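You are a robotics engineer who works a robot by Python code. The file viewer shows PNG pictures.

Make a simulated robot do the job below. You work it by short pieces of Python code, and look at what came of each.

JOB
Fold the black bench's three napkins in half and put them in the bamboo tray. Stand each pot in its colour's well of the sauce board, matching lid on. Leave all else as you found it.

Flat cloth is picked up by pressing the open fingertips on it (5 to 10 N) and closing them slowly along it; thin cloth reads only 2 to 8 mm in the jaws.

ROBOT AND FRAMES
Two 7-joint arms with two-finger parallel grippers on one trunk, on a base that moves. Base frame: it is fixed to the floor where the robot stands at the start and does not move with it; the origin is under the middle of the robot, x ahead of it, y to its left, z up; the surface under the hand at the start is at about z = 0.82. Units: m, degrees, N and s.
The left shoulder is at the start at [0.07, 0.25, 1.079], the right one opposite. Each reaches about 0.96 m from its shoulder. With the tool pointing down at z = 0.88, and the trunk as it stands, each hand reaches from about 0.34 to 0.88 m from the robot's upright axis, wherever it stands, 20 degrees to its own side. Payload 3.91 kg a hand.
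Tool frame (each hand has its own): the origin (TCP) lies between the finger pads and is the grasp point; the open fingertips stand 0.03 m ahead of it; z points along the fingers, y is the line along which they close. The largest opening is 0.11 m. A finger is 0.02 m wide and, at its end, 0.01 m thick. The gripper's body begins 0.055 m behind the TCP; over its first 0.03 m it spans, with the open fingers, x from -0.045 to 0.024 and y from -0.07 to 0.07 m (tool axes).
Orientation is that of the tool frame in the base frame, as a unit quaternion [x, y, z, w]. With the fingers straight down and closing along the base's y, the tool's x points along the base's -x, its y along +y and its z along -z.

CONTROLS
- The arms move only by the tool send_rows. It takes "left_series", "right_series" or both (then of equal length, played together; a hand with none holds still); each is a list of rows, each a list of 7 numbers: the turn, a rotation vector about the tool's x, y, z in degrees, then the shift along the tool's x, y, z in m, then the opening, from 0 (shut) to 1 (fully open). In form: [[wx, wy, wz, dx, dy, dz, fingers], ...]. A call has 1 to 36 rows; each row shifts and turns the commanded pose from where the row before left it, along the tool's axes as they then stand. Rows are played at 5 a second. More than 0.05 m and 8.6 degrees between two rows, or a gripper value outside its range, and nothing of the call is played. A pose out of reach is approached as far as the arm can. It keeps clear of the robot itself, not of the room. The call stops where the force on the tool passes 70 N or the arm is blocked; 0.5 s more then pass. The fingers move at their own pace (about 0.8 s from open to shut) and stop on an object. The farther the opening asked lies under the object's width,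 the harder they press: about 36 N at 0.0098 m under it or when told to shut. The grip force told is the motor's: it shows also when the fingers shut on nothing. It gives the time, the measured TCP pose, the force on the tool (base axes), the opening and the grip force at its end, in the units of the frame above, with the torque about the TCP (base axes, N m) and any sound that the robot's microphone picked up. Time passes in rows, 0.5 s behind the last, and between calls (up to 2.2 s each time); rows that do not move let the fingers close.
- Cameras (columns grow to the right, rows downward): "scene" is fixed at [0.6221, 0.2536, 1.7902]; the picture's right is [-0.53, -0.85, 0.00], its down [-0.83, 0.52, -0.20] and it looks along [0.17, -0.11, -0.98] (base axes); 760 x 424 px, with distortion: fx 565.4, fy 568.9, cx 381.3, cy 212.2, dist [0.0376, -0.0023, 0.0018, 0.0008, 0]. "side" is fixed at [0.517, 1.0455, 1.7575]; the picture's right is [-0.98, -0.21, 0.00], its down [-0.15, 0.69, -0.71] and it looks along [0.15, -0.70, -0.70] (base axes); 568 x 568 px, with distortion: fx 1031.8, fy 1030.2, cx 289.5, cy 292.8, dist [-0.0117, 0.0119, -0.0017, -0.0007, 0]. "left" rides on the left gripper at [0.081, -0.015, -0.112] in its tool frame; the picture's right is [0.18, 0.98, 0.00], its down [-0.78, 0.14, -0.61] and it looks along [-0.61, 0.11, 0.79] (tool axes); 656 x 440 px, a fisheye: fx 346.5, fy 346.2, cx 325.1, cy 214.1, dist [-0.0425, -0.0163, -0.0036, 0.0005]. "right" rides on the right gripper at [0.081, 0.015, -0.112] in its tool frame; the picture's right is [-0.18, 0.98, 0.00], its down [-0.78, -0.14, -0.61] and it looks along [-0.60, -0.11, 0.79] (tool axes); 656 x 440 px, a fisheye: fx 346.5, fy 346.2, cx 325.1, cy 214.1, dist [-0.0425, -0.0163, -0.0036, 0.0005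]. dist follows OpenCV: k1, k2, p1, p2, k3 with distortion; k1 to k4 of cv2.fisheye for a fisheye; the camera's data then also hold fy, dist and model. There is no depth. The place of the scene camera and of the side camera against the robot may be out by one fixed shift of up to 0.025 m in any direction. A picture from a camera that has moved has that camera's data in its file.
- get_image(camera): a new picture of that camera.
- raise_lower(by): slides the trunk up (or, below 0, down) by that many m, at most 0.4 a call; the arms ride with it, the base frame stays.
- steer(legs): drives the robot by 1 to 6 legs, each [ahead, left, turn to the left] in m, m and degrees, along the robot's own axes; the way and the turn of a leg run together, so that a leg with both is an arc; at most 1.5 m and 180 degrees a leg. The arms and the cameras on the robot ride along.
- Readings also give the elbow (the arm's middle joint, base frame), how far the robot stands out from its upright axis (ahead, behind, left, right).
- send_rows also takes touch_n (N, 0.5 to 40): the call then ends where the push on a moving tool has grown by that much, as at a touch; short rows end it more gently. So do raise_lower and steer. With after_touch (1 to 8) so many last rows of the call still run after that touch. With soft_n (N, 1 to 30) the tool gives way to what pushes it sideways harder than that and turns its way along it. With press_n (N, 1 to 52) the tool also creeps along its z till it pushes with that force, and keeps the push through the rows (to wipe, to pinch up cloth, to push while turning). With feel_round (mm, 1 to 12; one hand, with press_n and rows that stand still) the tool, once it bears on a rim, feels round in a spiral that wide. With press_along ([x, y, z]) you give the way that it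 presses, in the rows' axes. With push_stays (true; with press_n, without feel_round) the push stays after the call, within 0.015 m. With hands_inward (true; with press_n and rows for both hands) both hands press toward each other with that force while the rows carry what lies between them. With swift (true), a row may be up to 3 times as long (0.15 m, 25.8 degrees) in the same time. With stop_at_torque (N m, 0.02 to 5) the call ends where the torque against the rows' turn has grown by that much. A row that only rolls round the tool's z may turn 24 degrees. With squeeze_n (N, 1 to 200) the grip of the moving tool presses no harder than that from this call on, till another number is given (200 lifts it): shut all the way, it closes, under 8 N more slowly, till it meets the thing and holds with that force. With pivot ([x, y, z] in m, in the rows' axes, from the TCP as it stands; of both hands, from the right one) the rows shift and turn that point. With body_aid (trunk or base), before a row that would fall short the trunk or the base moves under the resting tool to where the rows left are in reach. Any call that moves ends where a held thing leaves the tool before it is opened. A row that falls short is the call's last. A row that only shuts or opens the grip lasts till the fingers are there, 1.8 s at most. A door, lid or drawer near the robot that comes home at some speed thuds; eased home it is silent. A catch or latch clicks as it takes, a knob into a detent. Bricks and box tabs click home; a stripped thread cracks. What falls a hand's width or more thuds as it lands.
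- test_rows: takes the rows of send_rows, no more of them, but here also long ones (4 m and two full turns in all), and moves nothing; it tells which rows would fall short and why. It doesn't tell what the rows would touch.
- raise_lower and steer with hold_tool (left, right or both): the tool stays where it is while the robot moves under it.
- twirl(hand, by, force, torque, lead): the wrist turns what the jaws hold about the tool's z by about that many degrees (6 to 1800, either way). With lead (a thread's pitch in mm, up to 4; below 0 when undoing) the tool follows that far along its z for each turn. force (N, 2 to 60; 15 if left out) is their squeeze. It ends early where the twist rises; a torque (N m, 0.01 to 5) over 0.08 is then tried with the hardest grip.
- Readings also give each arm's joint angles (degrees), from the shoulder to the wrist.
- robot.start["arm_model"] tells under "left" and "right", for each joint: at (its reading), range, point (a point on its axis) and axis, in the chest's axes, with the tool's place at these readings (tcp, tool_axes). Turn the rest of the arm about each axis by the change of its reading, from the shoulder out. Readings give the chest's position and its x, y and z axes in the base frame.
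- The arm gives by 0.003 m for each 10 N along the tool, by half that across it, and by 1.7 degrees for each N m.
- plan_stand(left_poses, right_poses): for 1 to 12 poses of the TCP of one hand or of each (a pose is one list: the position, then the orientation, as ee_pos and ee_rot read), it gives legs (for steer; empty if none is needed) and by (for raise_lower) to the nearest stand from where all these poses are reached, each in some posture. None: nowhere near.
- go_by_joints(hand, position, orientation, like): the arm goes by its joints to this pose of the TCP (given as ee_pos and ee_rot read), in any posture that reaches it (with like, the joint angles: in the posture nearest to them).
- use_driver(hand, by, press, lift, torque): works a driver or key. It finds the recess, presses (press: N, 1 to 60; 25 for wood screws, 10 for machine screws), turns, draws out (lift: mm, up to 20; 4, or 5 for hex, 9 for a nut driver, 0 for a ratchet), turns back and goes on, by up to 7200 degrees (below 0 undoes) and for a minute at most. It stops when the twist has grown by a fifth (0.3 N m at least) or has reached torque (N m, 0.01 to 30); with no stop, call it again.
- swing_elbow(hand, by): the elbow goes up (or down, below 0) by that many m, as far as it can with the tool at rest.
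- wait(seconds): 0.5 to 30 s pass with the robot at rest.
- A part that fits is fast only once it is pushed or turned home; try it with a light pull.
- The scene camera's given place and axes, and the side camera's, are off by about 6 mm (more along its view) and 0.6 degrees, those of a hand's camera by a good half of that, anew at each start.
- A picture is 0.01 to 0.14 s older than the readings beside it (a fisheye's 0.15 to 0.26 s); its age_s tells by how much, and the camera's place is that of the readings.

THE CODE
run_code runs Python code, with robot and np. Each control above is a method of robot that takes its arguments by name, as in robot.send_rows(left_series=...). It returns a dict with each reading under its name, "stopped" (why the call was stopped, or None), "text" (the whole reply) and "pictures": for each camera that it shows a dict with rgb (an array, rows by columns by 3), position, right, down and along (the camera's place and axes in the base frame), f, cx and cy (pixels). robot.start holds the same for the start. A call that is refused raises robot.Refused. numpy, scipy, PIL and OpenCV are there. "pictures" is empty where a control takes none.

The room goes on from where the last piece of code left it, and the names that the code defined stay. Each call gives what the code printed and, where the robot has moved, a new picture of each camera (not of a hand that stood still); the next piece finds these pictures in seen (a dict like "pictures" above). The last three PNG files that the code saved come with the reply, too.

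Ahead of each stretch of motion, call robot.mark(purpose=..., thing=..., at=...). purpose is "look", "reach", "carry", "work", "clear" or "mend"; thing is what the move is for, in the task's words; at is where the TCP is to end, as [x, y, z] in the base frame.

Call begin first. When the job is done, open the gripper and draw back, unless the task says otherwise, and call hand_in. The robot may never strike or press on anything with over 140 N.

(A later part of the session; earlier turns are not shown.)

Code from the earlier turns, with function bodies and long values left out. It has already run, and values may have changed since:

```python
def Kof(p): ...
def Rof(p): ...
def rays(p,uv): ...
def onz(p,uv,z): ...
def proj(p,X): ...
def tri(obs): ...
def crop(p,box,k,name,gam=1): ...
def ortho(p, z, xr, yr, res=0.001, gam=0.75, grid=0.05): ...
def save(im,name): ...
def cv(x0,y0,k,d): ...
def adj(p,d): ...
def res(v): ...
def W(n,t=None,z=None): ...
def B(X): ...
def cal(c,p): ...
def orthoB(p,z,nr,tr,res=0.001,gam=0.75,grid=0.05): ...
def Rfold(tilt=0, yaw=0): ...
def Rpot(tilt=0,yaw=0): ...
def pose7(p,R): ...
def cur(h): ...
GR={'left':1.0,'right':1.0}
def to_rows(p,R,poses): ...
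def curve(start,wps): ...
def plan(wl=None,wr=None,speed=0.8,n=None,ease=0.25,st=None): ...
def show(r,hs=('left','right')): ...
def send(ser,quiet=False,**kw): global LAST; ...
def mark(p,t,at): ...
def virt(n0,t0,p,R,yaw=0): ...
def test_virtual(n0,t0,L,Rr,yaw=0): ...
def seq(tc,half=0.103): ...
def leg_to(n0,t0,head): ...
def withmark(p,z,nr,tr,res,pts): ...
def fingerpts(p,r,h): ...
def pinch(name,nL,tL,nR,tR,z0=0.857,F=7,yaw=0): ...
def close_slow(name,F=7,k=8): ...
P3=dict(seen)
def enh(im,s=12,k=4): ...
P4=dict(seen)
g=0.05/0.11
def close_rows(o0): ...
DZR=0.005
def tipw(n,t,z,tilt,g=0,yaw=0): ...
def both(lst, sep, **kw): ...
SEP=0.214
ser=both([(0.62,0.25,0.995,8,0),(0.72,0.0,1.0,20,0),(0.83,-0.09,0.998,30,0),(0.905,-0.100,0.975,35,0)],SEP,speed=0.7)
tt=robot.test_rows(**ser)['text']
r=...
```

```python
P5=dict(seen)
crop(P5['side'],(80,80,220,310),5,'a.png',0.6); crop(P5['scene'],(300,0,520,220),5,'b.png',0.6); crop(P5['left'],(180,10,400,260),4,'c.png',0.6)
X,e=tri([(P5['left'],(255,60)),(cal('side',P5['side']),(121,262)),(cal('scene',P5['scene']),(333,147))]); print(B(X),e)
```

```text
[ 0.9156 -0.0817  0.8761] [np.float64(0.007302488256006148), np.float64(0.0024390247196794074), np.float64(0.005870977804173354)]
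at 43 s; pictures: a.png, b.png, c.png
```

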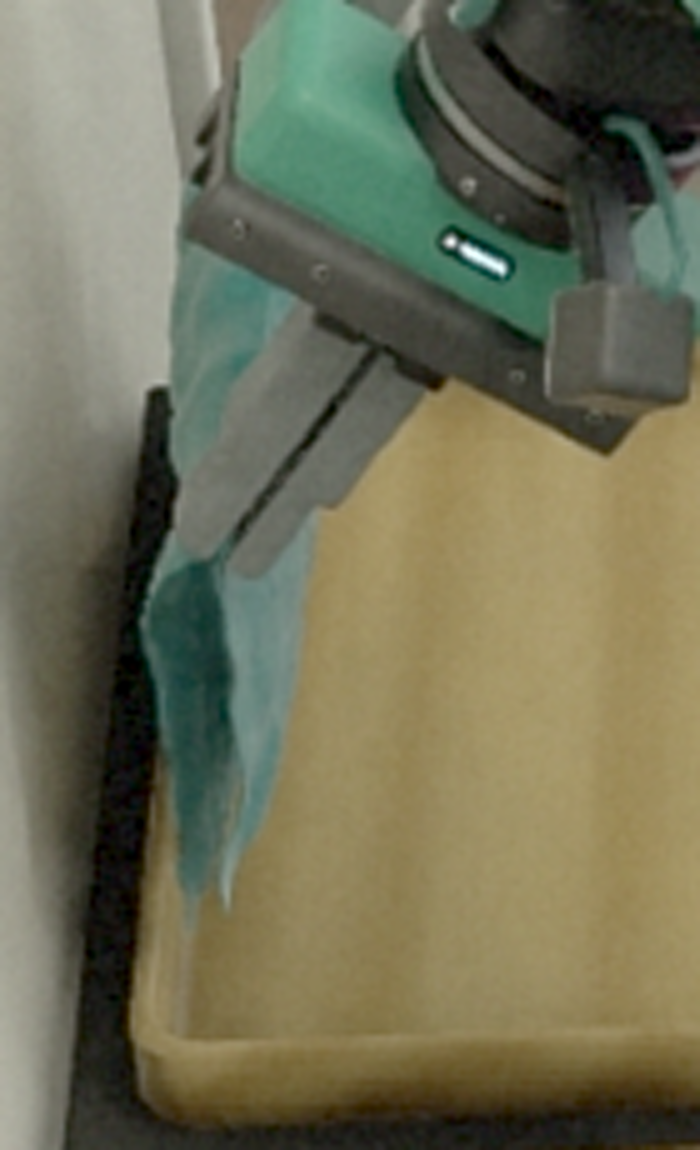

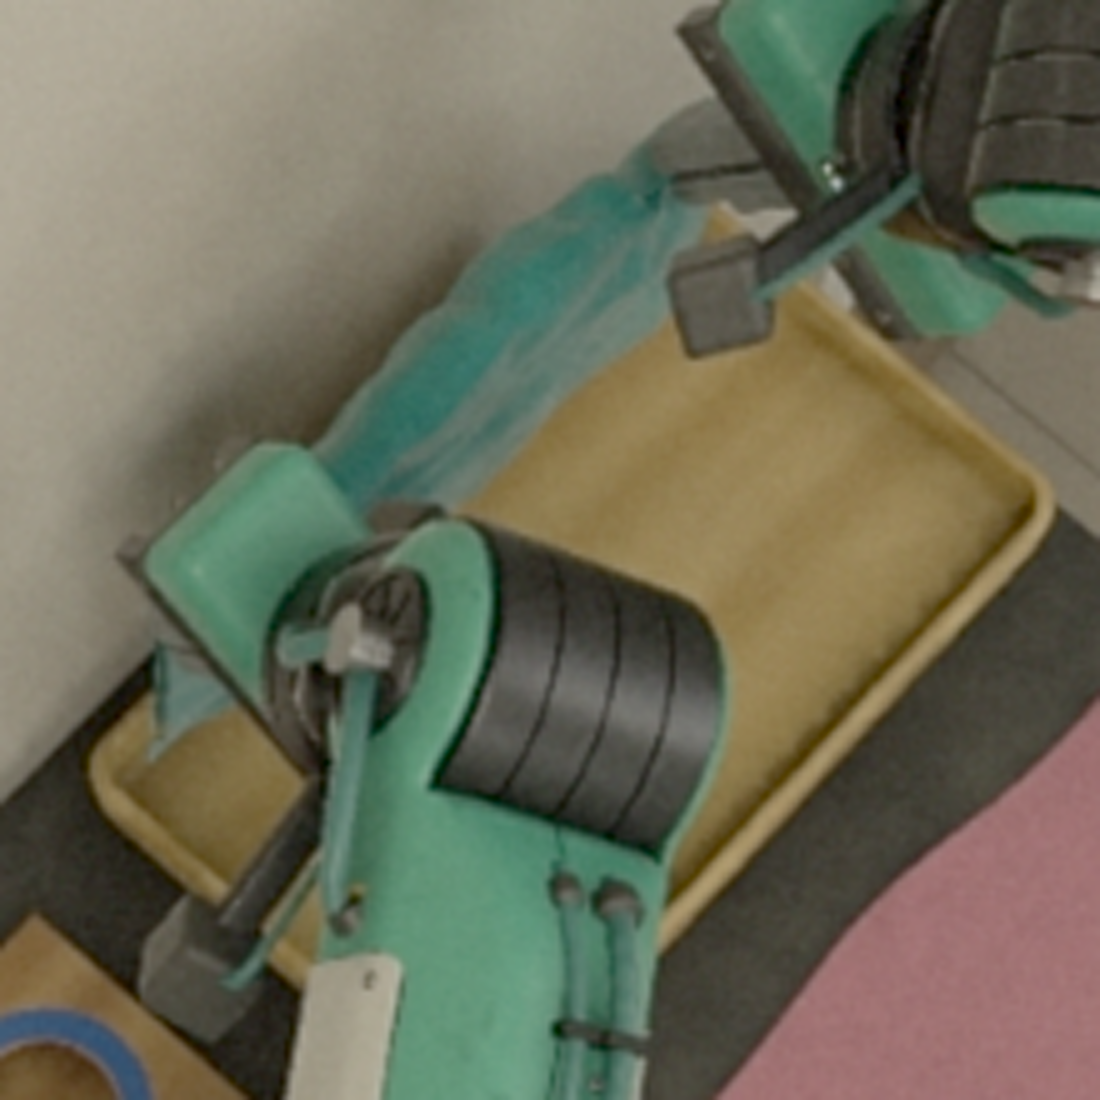

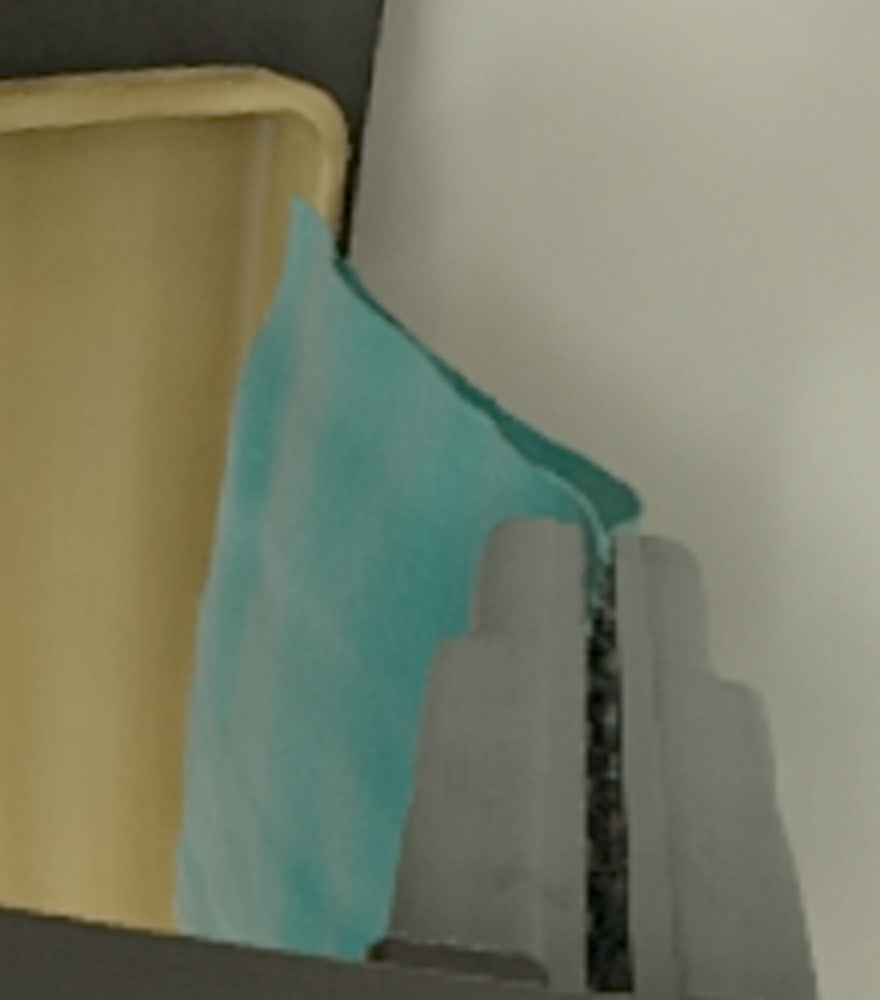

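```python
def lay(name,tl,sep,dz=0.0):
    lst=[(0.903,tl,0.94+dz,35,0),(0.890,tl,0.915+dz,35,0),(0.860,tl,0.882+dz,35,0),(0.825,tl,0.854+dz,35,0),(0.804,tl,0.841+dz,35,0)]
    ser=both(lst,sep,speed=0.3)
    tt=robot.test_rows(**ser)['text']; print(len(ser['left_series']),tt)
    if tt.startswith('every'):
        mark('carry',name,tipw(*lst[-1][:4])[0]); return send(ser)
r=lay('teal napkin',-0.103,SEP)
```

```text
17 every row is in reach
t 46.9 stopped None base [0.0858, 0.0568, 14.7] chest z 1.0783
left B [ 0.7867 -0.1031  0.8653] z-ax [ 0.572 -0.001 -0.821] y-ax [0.821 0.002 0.572] F [-0.4  0.  -0.3] M [ 0.02 -0.03  0.01] open 0.0019 grip 36.5 
   q [94.9, -2.7, -105.3, 74.5, 62.9, -70.6, -3.7] elbow [0.57 0.24 1.11]
right B [ 0.788  -0.3165  0.8696] z-ax [ 0.577  0.005 -0.817] y-ax [ 0.817 -0.003  0.577] F [ 0.5  0.7 -0.2] M [-0.08  0.07 -0.06] open 0.0018 grip 35.7 
   q [94.7, 58.2, -103.7, 101.3, -117.6, 55.6, -36.3] elbow [ 0.39 -0.55  1.09]
  > left joints allow a turn about the tool's z of: [170.0, -220.0]
  > right joints allow a turn about the tool's z of: [220.0, -150.0]
at 47 s; pictures: scene, right, left, side
```

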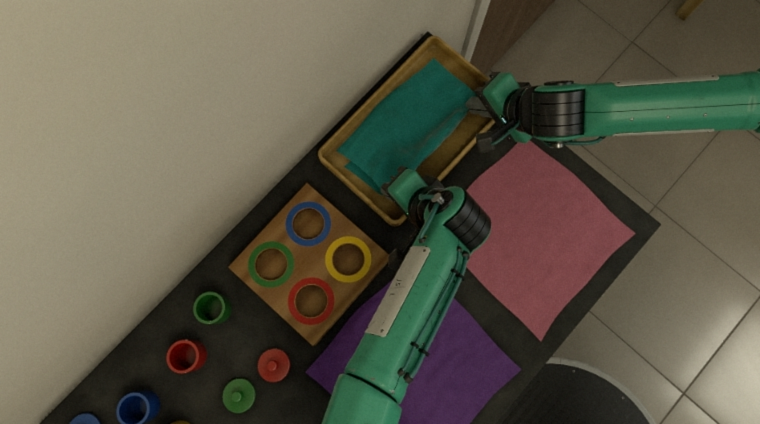

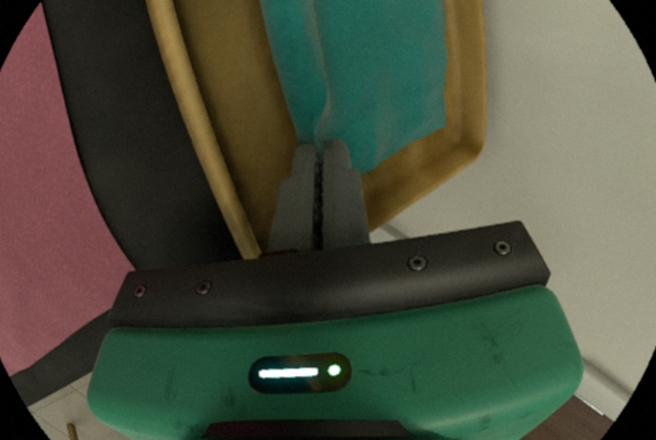

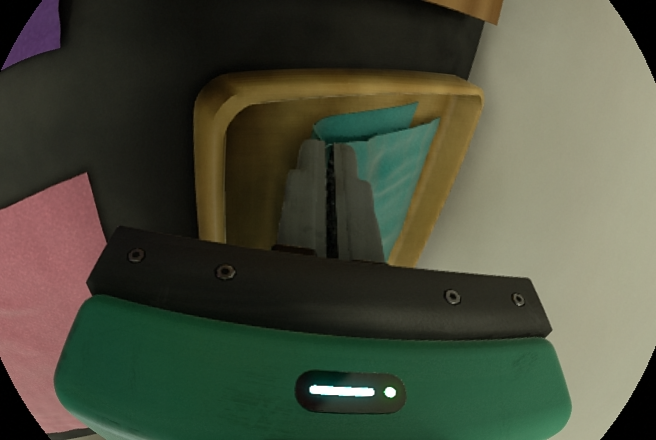

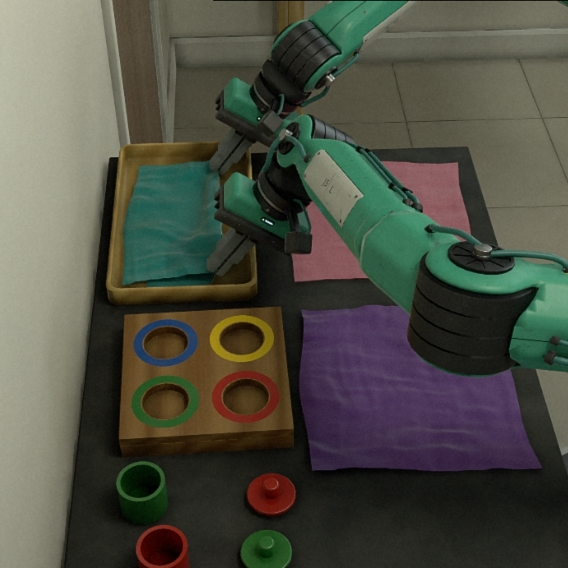

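```python
def trayview(z=0.829,cams=('scene','side'),name='a.png'):
    save(np.hstack([orthoB(cal(c,seen[c]),z,(0.73,0.96),(-0.39,-0.03),0.00045,gam=0.6,grid=0.05) for c in cams]),name)
trayview()
crop(seen['left'],(260,70,490,270),4,'b.png',0.6)
save(np.hstack([orthoB(seen['left'],0.827,(0.73,0.96),(-0.25,-0.03),0.0004,gam=0.6),orthoB(seen['right'],0.832,(0.73,0.96),(-0.40,-0.18),0.0004,gam=0.6)]),'c.png')
```

```text
at 47 s; pictures: a.png, b.png, c.png
```

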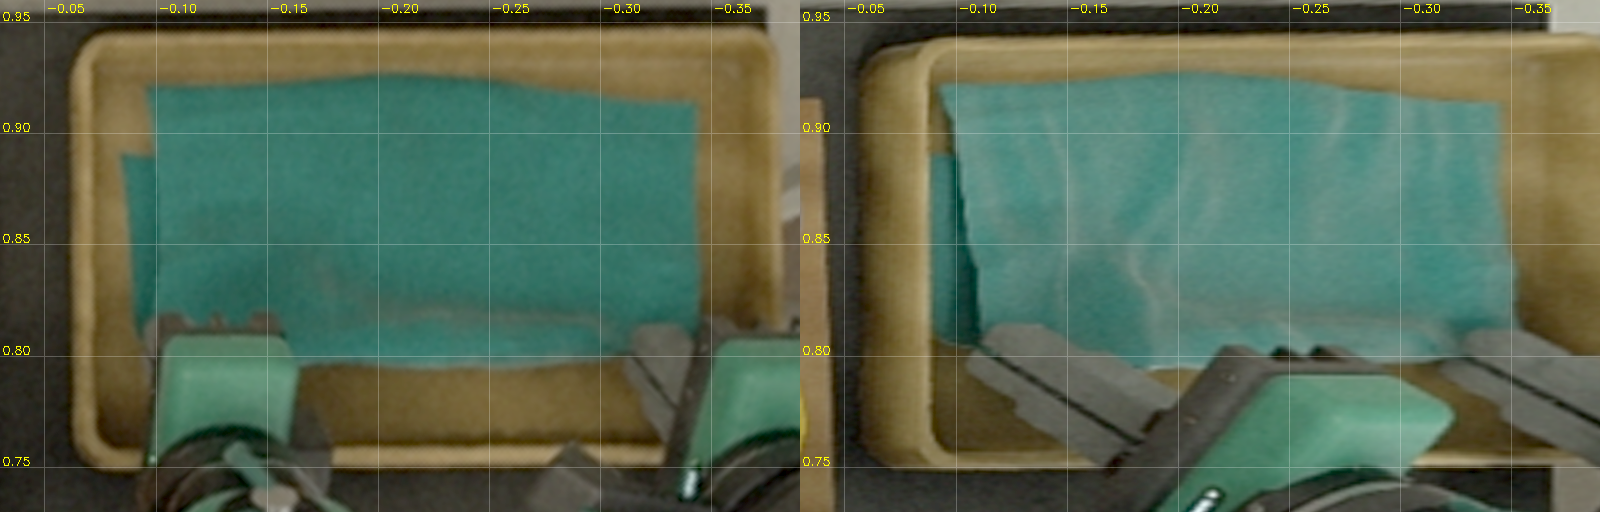

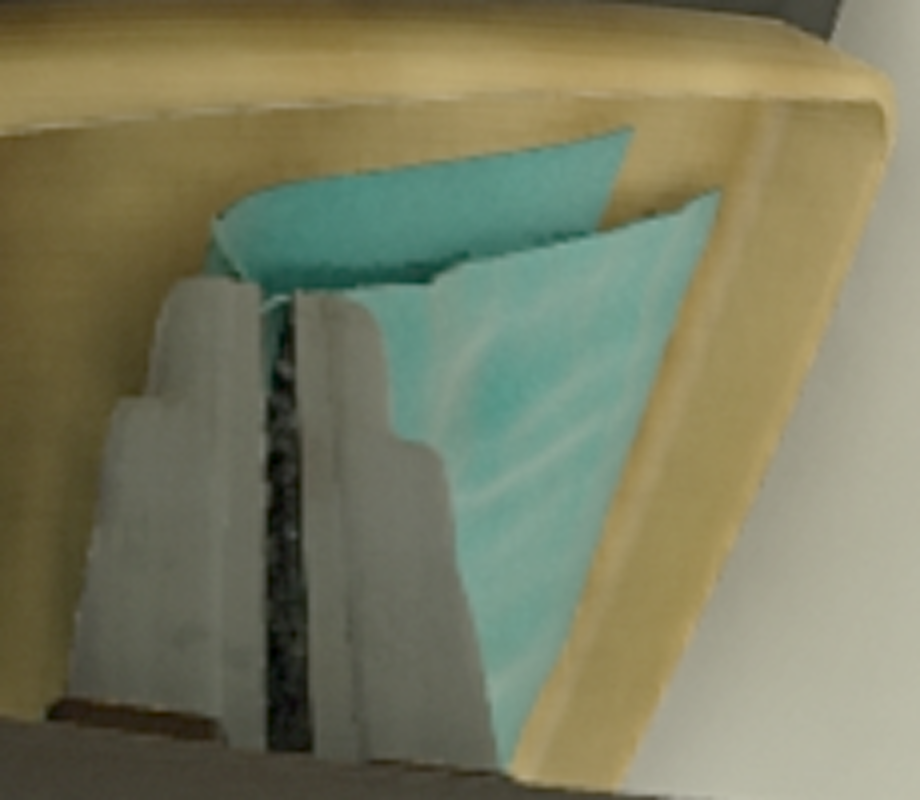

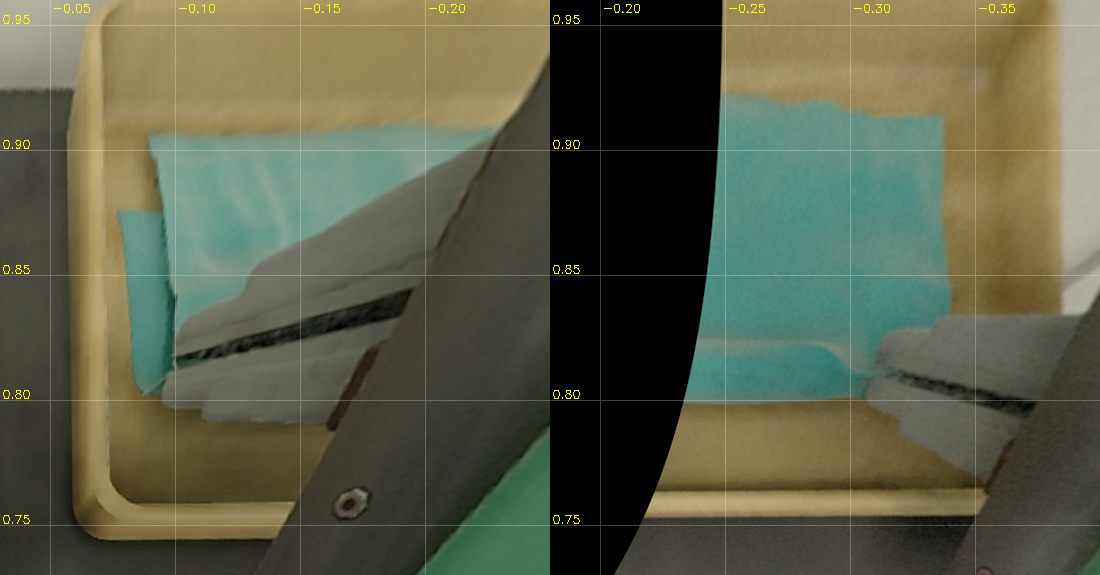

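```python
wl=[tipw(0.788,-0.103,0.831,22),tipw(0.774,-0.103,0.826,8)]
wr=[tipw(0.794,-0.317,0.837,22),tipw(0.784,-0.317,0.833,8)]
ser=plan(wl,wr,speed=0.6); tt=robot.test_rows(**ser)['text']; print(len(ser['left_series']),tt)
if tt.startswith('every'):
    mark('work','teal napkin',wl[-1][0]); r=send(ser,touch_n=4)
```

```text
8 every row is in reach
t 48.9 stopped stopped in row 7 (right hand): the force on the tool changed by as much as was asked; the commanded pose now lies on the row's line, as far along as the tool got base [0.0858, 0.0568, 14.7] chest z 1.0783
left B [ 0.7731 -0.1033  0.8563] z-ax [ 0.276  0.004 -0.961] y-ax [ 0.961 -0.002  0.276] F [-0.3 -0.2  0.1] M [ 0.04 -0.05  0.01] open 0.0018 grip 36.1 
   q [91.7, -4.2, -98.7, 65.0, 79.6, -77.4, -18.4] elbow [0.57 0.23 1.09]
right B [ 0.7809 -0.3166  0.8653] z-ax [ 0.268 -0.001 -0.963] y-ax [0.963 0.003 0.268] F [-0.2  0.1  1.6] M [-0.05  0.01 -0.01] open 0.0018 grip 36.3 
   q [96.5, 52.4, -103.3, 91.1, -96.5, 69.6, -49.8] elbow [ 0.42 -0.52  1.1 ]
  > left joints allow a turn about the tool's z of: [150.0, -190.0]
  > right joints allow a turn about the tool's z of: [220.0, -120.0]
  > stopped in row 7 (right hand): the force on the tool changed by as much as was asked; the commanded pose now lies on the row's line, as far along as the tool got
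at 49 s; pictures: scene, right, left, side
```

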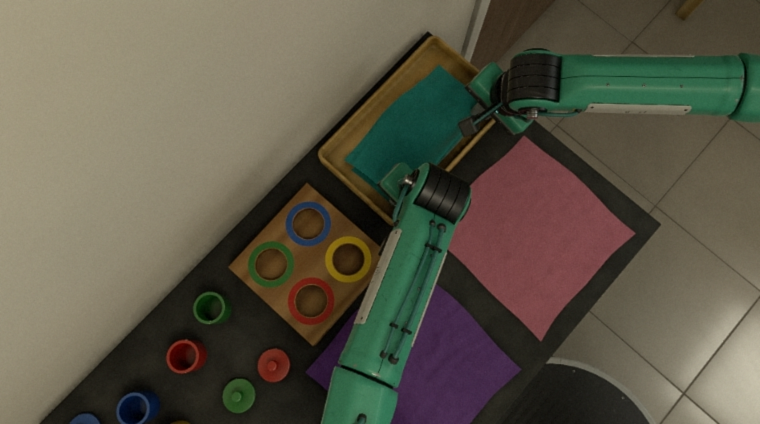

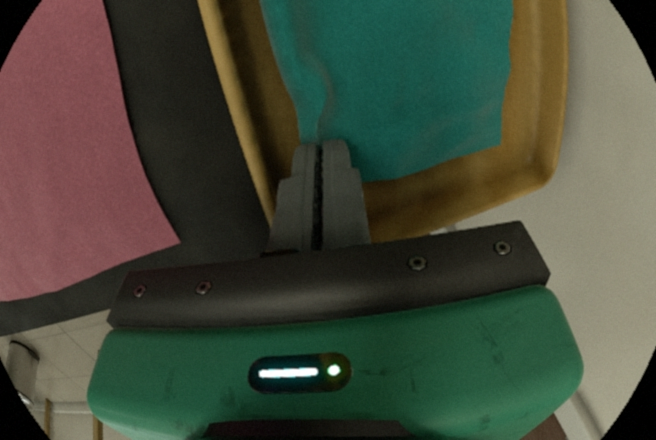

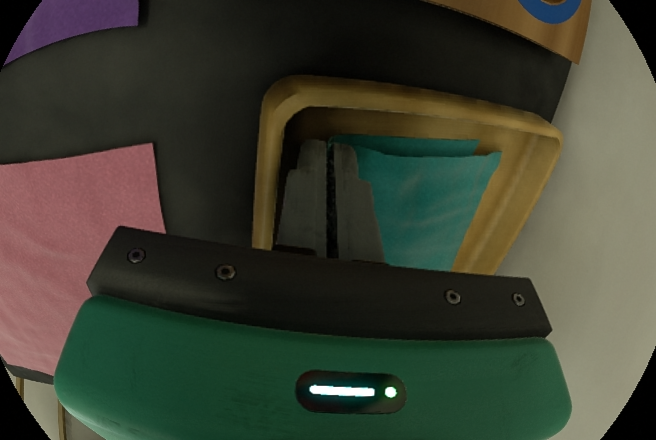

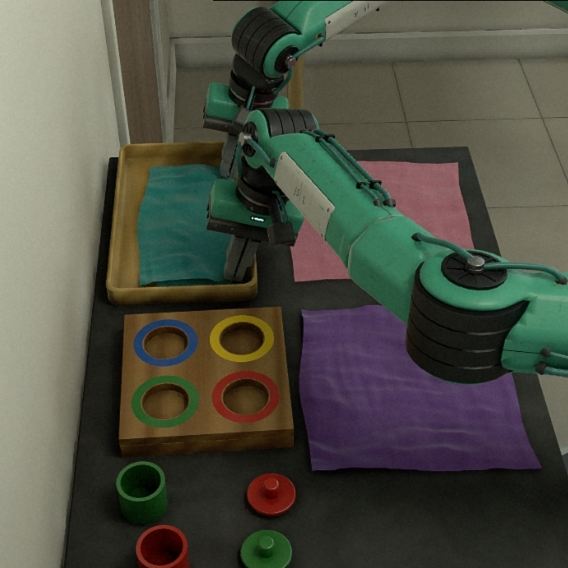

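```python
trayview()
save(np.hstack([orthoB(seen['left'],0.824,(0.73,0.96),(-0.25,-0.03),0.0004,gam=0.6),orthoB(seen['right'],0.832,(0.73,0.96),(-0.40,-0.18),0.0004,gam=0.6)]),'c.png')
for h in('left','right'):
    p,R=cur(h); print(B(p+0.03*R[:,2]))
```

```text
[ 0.7814 -0.1032  0.8275]
[ 0.7889 -0.3166  0.8364]
at 49 s; pictures: a.png, c.png
```

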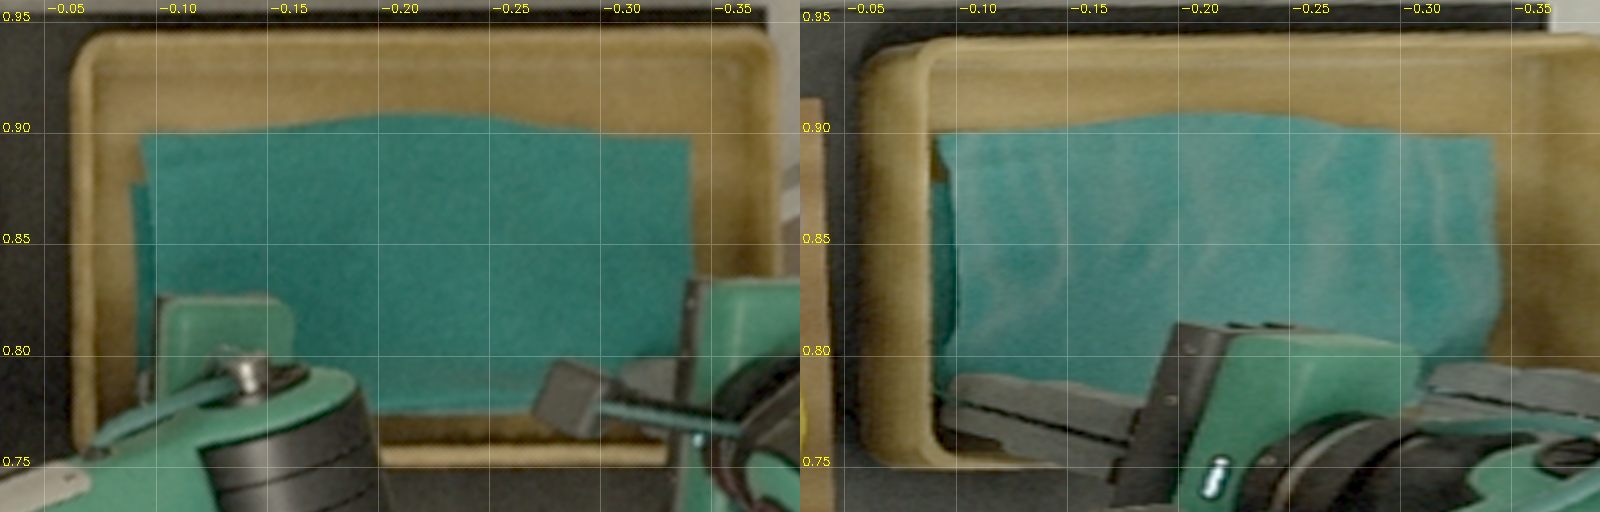

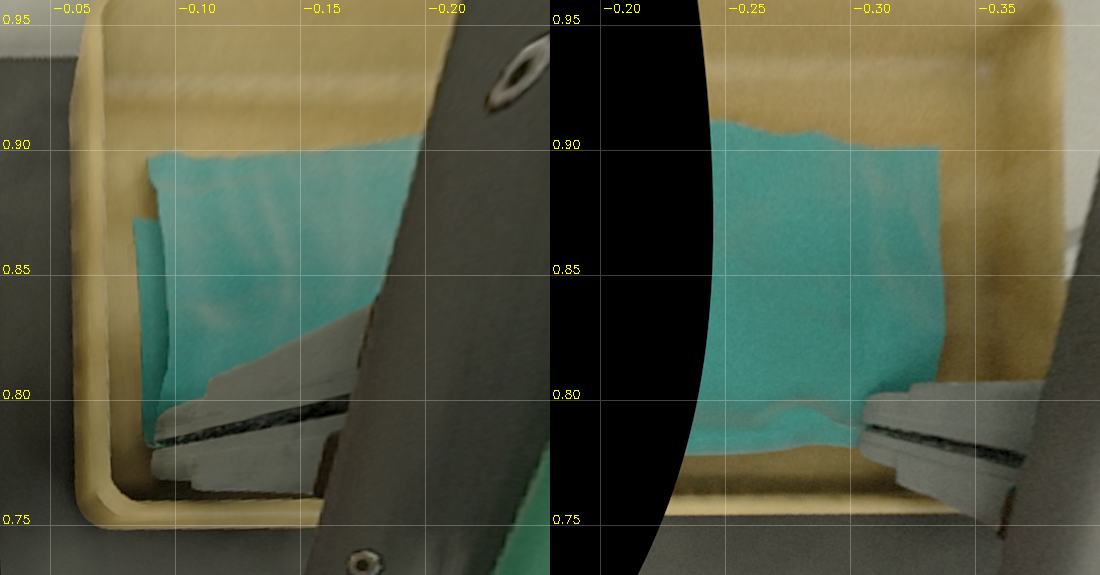

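```python
q=dict(P3['left']); q['position']=P3['left']['position']+W(-0.0003,0.0061,-0.0002)
print('left after 2nd pinch',B(onz(q,[(124,106),(532,191)],0.820)))
print('right after pinch',B(onz(P3['right'],[(145,223),(534,177)],0.825)), 'lifted',B(onz(P4['right'],[(170,211),(513,170)],0.825)))
sd=cal('side',P5['side'])
print('hanging corners at t=-0.083:')
for uv in[(80+191/5,80+935/5),(80+226/5,80+915/5),(80+228/5,80+560/5)]:
    d=B(rays(sd,[uv])[0]); c=B(sd['position']); print(c+d*(-0.085-c[1])/d[1])
crop(seen['left'],(270,90,520,230),5,'b.png',0.5)
crop(seen['right'],(240,40,540,230),4,'c.png',0.5)
```

```text
left after 2nd pinch [[0.4682 0.5166 0.82  ]
 [0.6847 0.5056 0.82  ]]
right after pinch [[0.4605 0.268  0.825 ]
 [0.6838 0.2593 0.825 ]] lifted [[0.4656 0.2589 0.825 ]
 [0.6808 0.2512 0.825 ]]
hanging corners at t=-0.083:
[ 0.922  -0.085   0.8672]
[ 0.9126 -0.085   0.8736]
[ 0.9004 -0.085   0.986 ]
at 49 s; pictures: b.png, c.png
```

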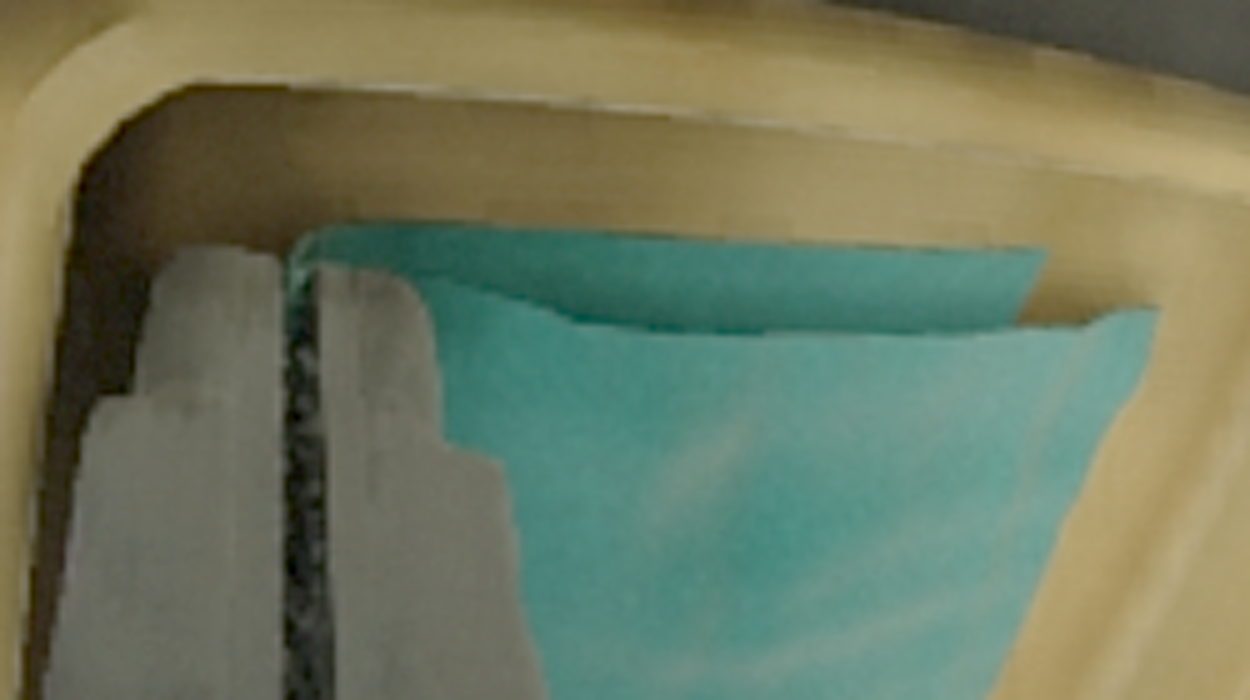

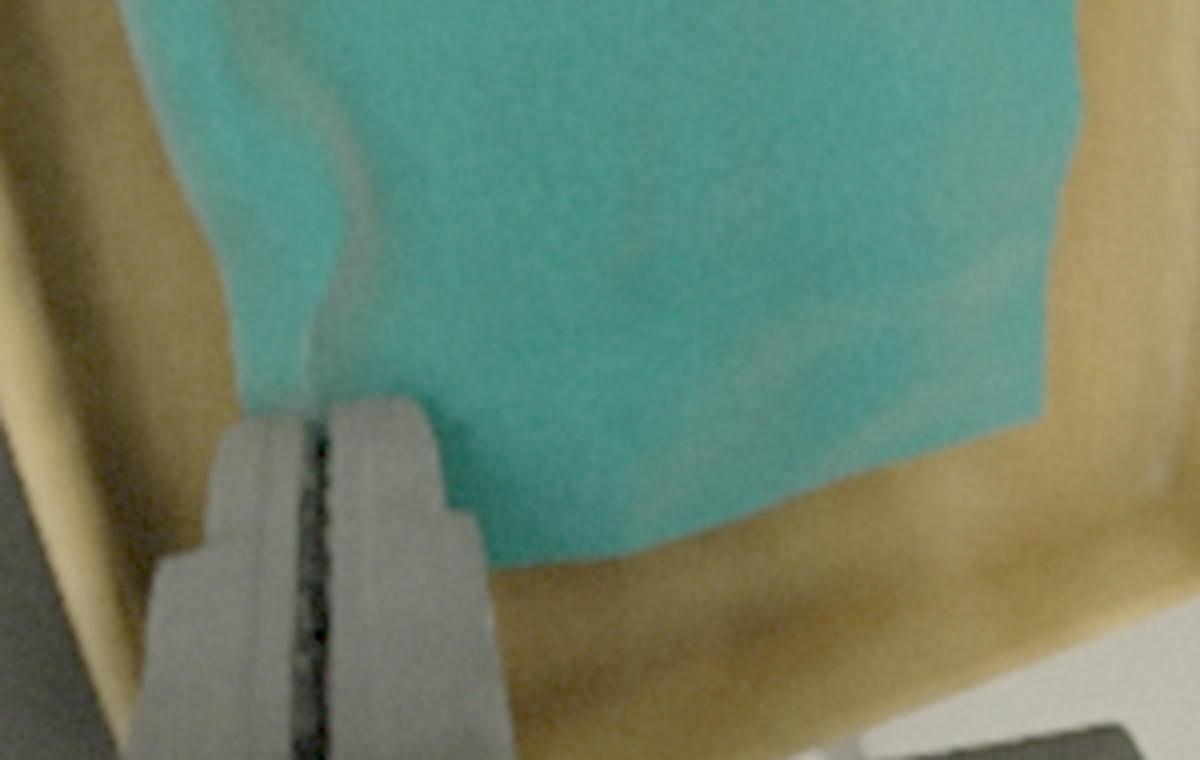

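```python
def tip(h):
    p,R=cur(h); return B(p+0.03*R[:,2])
def release(name):
    st={};ser={}
    for h in('left','right'):
        n,t,z=tip(h); a0=np.degrees(np.arcsin(B(cur(h)[1][:,2])[0]))
        a1=min(a0,6)
        ps=[tipw(n,t,z+0.001,(a0+a1)/2,0),tipw(n+0.001,t,z+0.002,a1,0.018/0.11),tipw(n+0.001,t,z+0.003,a1,0.018/0.11),tipw(n+0.001,t,z+0.006,a1-1,0.018/0.11),
            tipw(n+0.001,t,z+0.016,a1-2,0.02/0.11),tipw(n,t,z+0.034,a1-3,0.022/0.11),tipw(n-0.003,t,z+0.056,a1-4,0.035/0.11),tipw(n-0.012,t+0.004,z+0.072,0,0.045/0.11)]
        ser[h+'_series']=to_rows(*cur(h),ps)
        if h=='left': at=ps[-1][0]
    mark('clear',name,at)
    return send(ser)
r=release('teal napkin')
```

```text
t 51.0 stopped None base [0.0858, 0.0568, 14.7] chest z 1.0782
left B [ 0.7698 -0.0992  0.9299] z-ax [-0.002 -0.001 -1.   ] y-ax [ 1.    -0.002 -0.002] F [0.2 0.3 0.1] M [-0.02  0.03  0.  ] open 0.0448 grip 0.1 
   q [94.6, -7.3, -90.6, 52.1, 94.3, -91.7, -30.5] elbow [0.56 0.21 1.11]
right B [ 0.7777 -0.3135  0.9391] z-ax [-0.     0.007 -1.   ] y-ax [ 1.    -0.001 -0.   ] F [-0.3  0.1  0.2] M [-0.01 -0.04 -0.01] open 0.0448 grip 0.0 
   q [101.5, 46.6, -100.1, 80.1, -81.9, 89.2, -57.5] elbow [ 0.45 -0.5   1.13]
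  > left joints allow a turn about the tool's z of: [140.0, -200.0]
  > right joints allow a turn about the tool's z of: [230.0, -110.0]
at 51 s; pictures: scene, right, left, side
```

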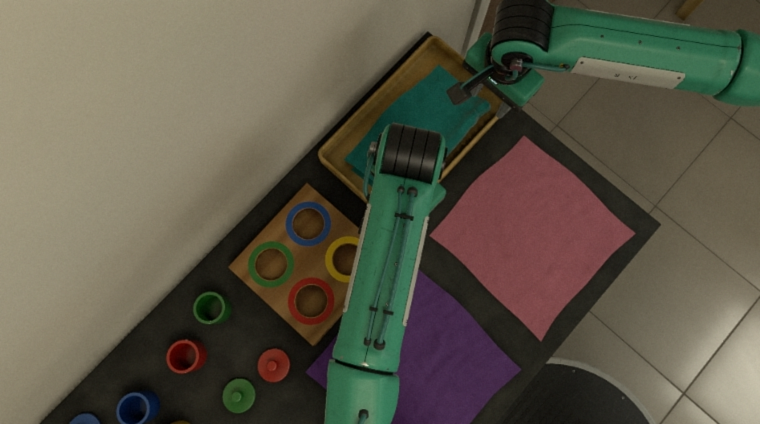

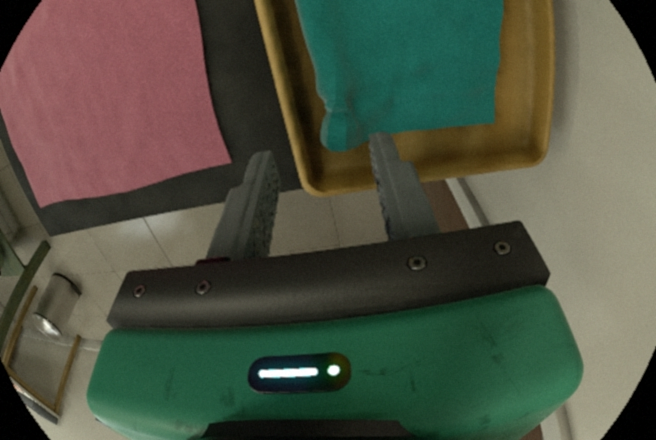

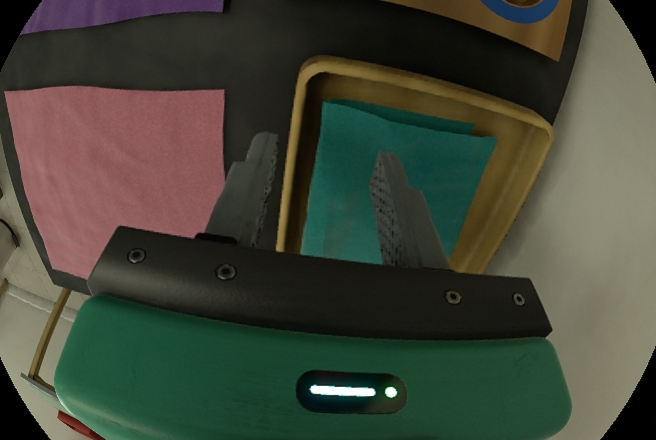

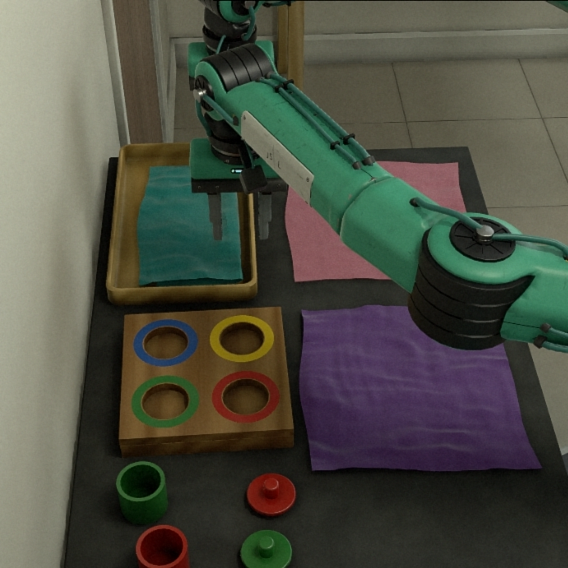

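```python
g=0.045/0.11
ser=plan([(W(0.66,0.06,0.925),Rfold(),g),(W(0.571,0.199,0.878),Rfold(),g)],[(W(0.665,-0.16,0.932),Rfold(),g),(W(0.569,-0.032,0.884),Rfold(),g)],speed=0.8)
tt=robot.test_rows(**ser)['text']; print(len(ser['left_series']),tt)
if tt.startswith('every'):
    mark('reach','purple napkin',W(0.571,0.199,0.85)); r=send(ser)
```

```text
13 every row is in reach
t 54.7 stopped None base [0.0858, 0.0568, 14.7] chest z 1.079
left B [0.5708 0.1981 0.8786] z-ax [-0.003 -0.002 -1.   ] y-ax [ 1.    -0.002 -0.003] F [-0.2  0.6  0.3] M [-0.07 -0.02  0.  ] open 0.0448 grip 0.1 
   q [91.5, 45.5, -93.2, 122.1, 89.8, -87.6, -13.3] elbow [0.46 0.55 1.09]
right B [ 0.5697 -0.0315  0.8813] z-ax [-0.    -0.003 -1.   ] y-ax [ 1.    -0.001 -0.   ] F [-0.1  0.  -0.2] M [-0.02 -0.01  0.  ] open 0.0448 grip 0.2 
   q [99.5, 28.8, -101.5, 116.4, -85.8, 80.4, -3.7] elbow [ 0.52 -0.39  1.14]
  > left joints allow a turn about the tool's z of: [150.0, -180.0]
  > right joints allow a turn about the tool's z of: [200.0, -160.0]
at 55 s; pictures: scene, right, left, side
```

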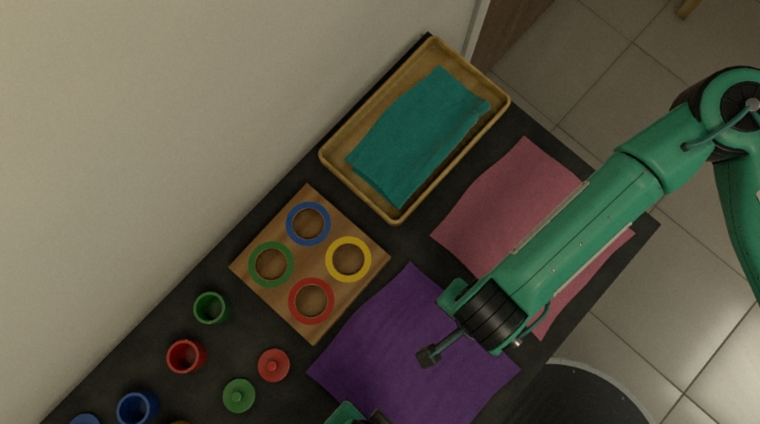

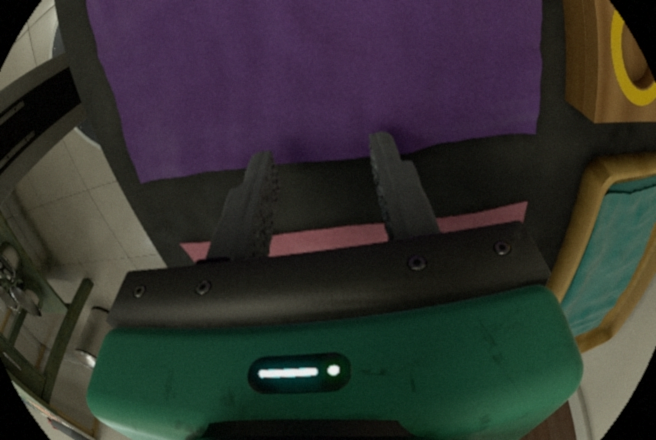

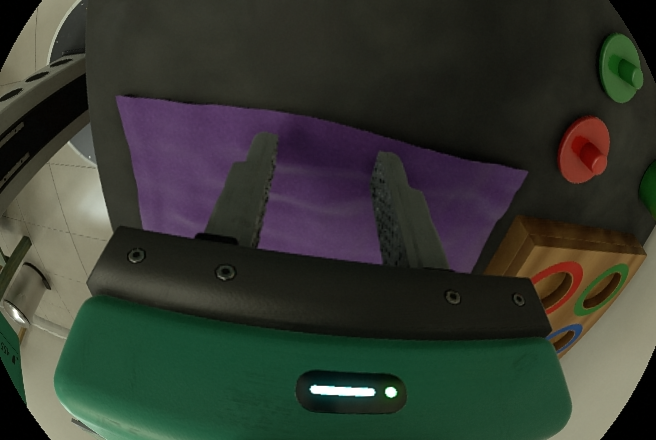

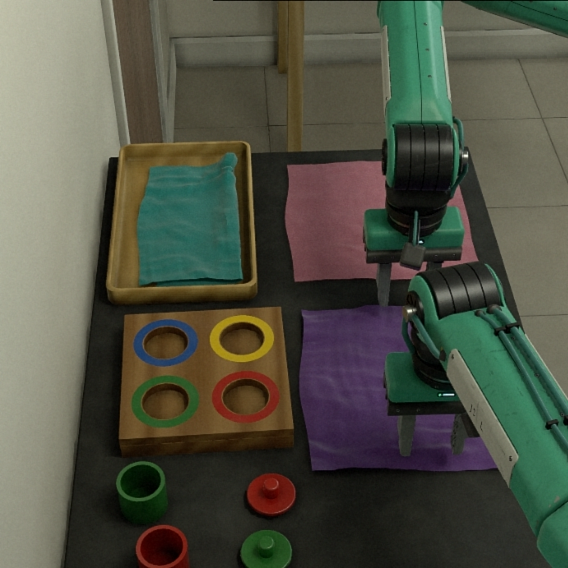

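```python
P6=dict(seen)
trayview()
crop(seen['side'],(100,130,270,310),6,'b.png',0.6)
a=B(onz(P6['left'],[(116,95.5),(528,171.5)],0.821)); b=B(onz(P6['right'],[(140,183),(536,134)],0.825)); print(a,a.mean(0),b,b.mean(0))
save(np.hstack([withmark(P6['left'],0.821,(0.42,0.74),(0.06,0.27),0.0005,[(0.571,0.199)]),withmark(P6['right'],0.825,(0.42,0.74),(-0.10,0.11),0.0005,[(0.569,-0.032)])]),'c.png')
```

```text
[[0.4447 0.2133 0.821 ]
 [0.702  0.2075 0.821 ]] [0.5734 0.2104 0.821 ] [[ 0.4487 -0.0333  0.825 ]
 [ 0.6993 -0.0415  0.825 ]] [ 0.574  -0.0374  0.825 ]
at 55 s; pictures: a.png, b.png, c.png
```

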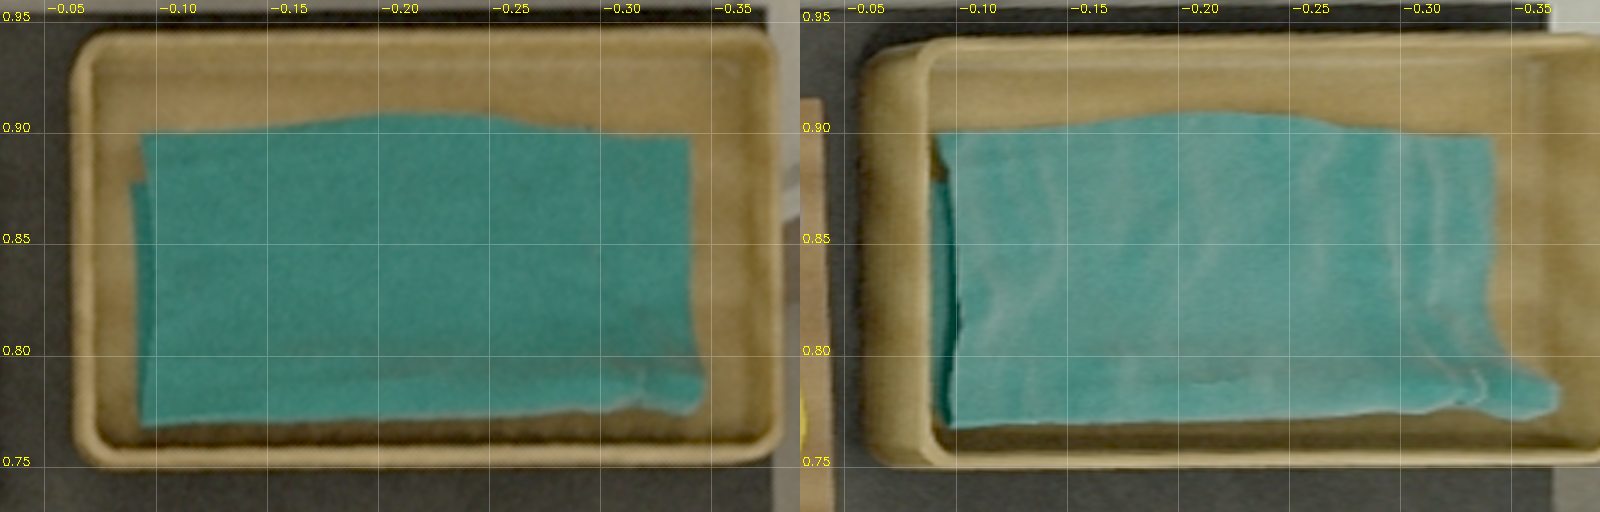

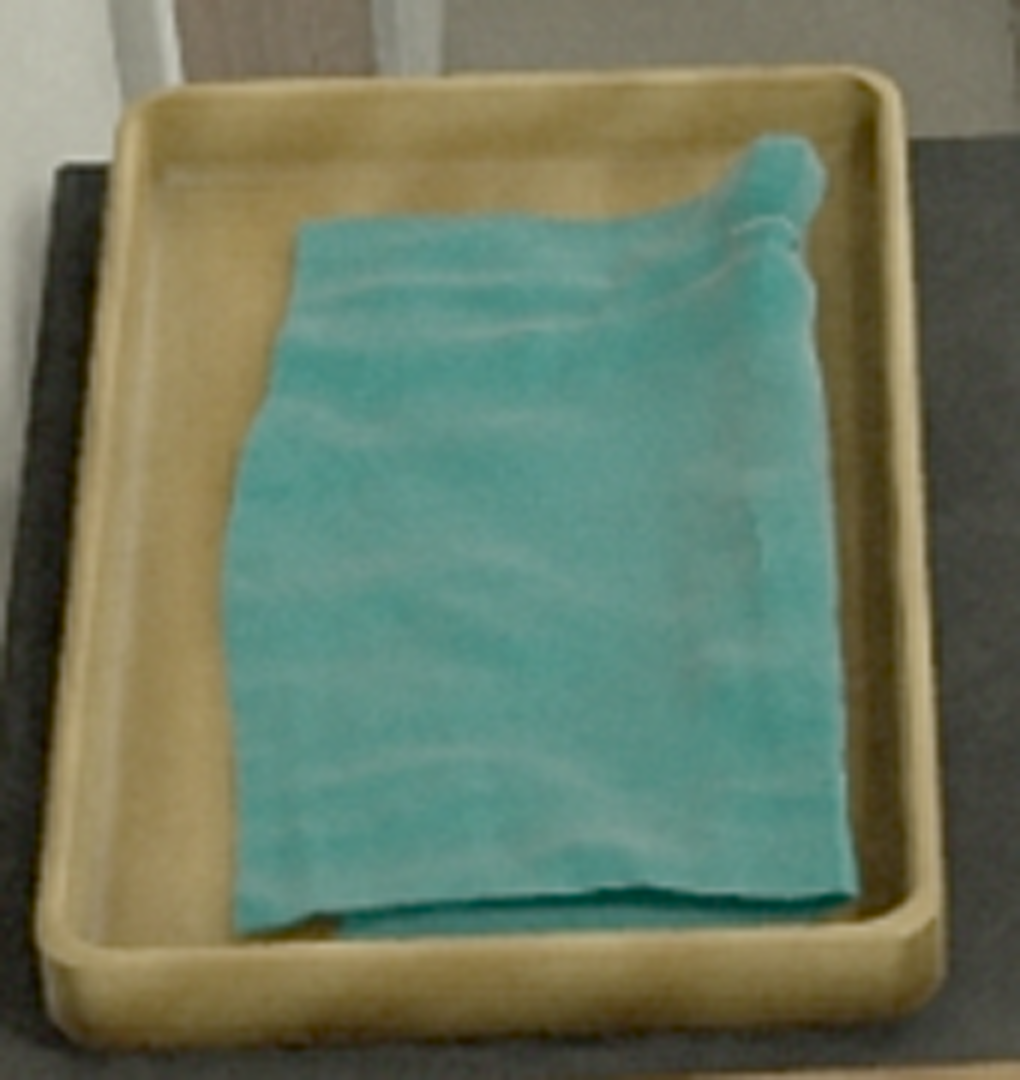

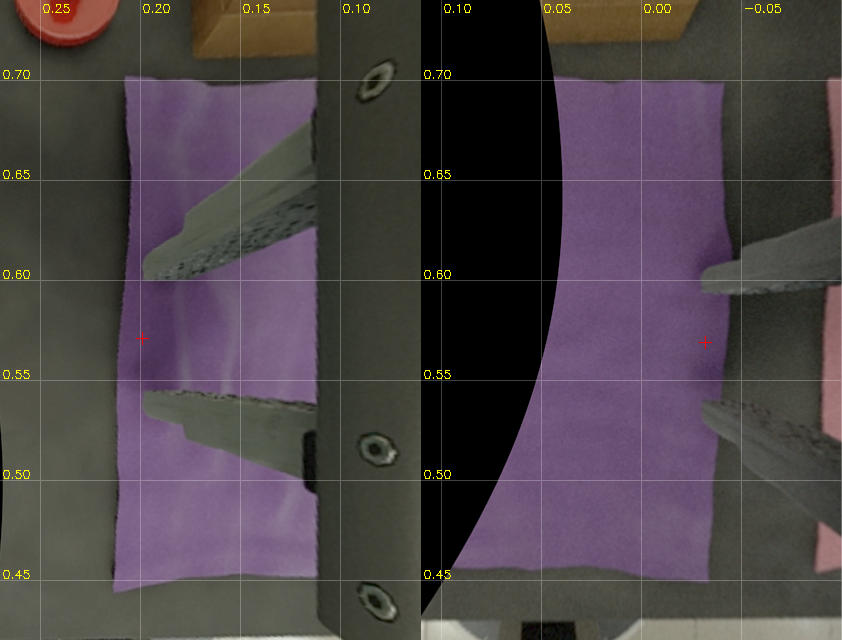

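```python
def offs(r,base):
    out={}
    for h in('left','right'):
        F=B(r[h+'_contact_force'])-B(base[h+'_contact_force']); M=B(r[h+'_moment'])-B(base[h+'_moment'])
        out[h]=((-0.03*F[0]-M[1])/max(F[2],1),F[2],M[1])
    return out
def press_level(name,L,Rr,tl=-0.6,tr=-0.1,F=8):
    g=GR['left']
    mark('reach',name,W(L[0],L[1],0.85))
    base=send(plan([(W(L[0],L[1],0.8535),Rfold(tl),g)],[(W(Rr[0],Rr[1],0.8585),Rfold(tr),g)],n=4),quiet=True)
    print('base',[(B(base[h+'_contact_force']).round(1),B(base[h+'_moment']).round(2)) for h in('left','right')])
    still=[[0,0,0,0,0,0,g]]*6
    r=send({'left_series':still,'right_series':still},press_n=F); print(offs(r,base))
    return base,r
base,r=press_level('purple napkin',(0.576,0.200),(0.5765,-0.030))
```

```text
base [(array([-0.1,  0.3,  0.5]), array([-0.04, -0.02,  0.01])), (array([-0.2,  0.3,  0. ]), array([-0.04, -0.02,  0.01]))]
t 57.2 stopped None base [0.0858, 0.0568, 14.7] chest z 1.0792
left B [0.5755 0.2001 0.8475] z-ax [-0.008  0.004 -1.   ] y-ax [ 1.     0.006 -0.008] F [-0.2  2.3 10. ] M [-0.07  0.03  0.  ] open 0.0448 grip 0.6 
   q [88.4, 45.2, -94.8, 120.6, 86.3, -85.8, -13.8] elbow [0.46 0.55 1.07]
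right B [ 0.5766 -0.03    0.8539] z-ax [ 0.005 -0.006 -1.   ] y-ax [ 1.    -0.001  0.005] F [-0.4  0.   9.3] M [-0.11 -0.07  0.  ] open 0.0448 grip 0.0 
   q [96.9, 28.2, -103.1, 114.9, -89.0, 78.8, -4.2] elbow [ 0.53 -0.39  1.12]
  > left_mean force: [-0.25, 1.21, 4.92]
  > right_mean force: [-0.13, 0.13, 5.25]
  > left joints allow a turn about the tool's z of: [150.0, -180.0]
  > right joints allow a turn about the tool's z of: [170.0, -160.0]
{'left': (np.float64(-0.004879559531926738), np.float64(9.5), np.float64(0.048989794855663564)), 'right': (np.float64(0.006162668174072412), np.float64(9.3), np.float64(-0.052085665134083546))}
at 57 s; pictures: scene, right, left, side
```

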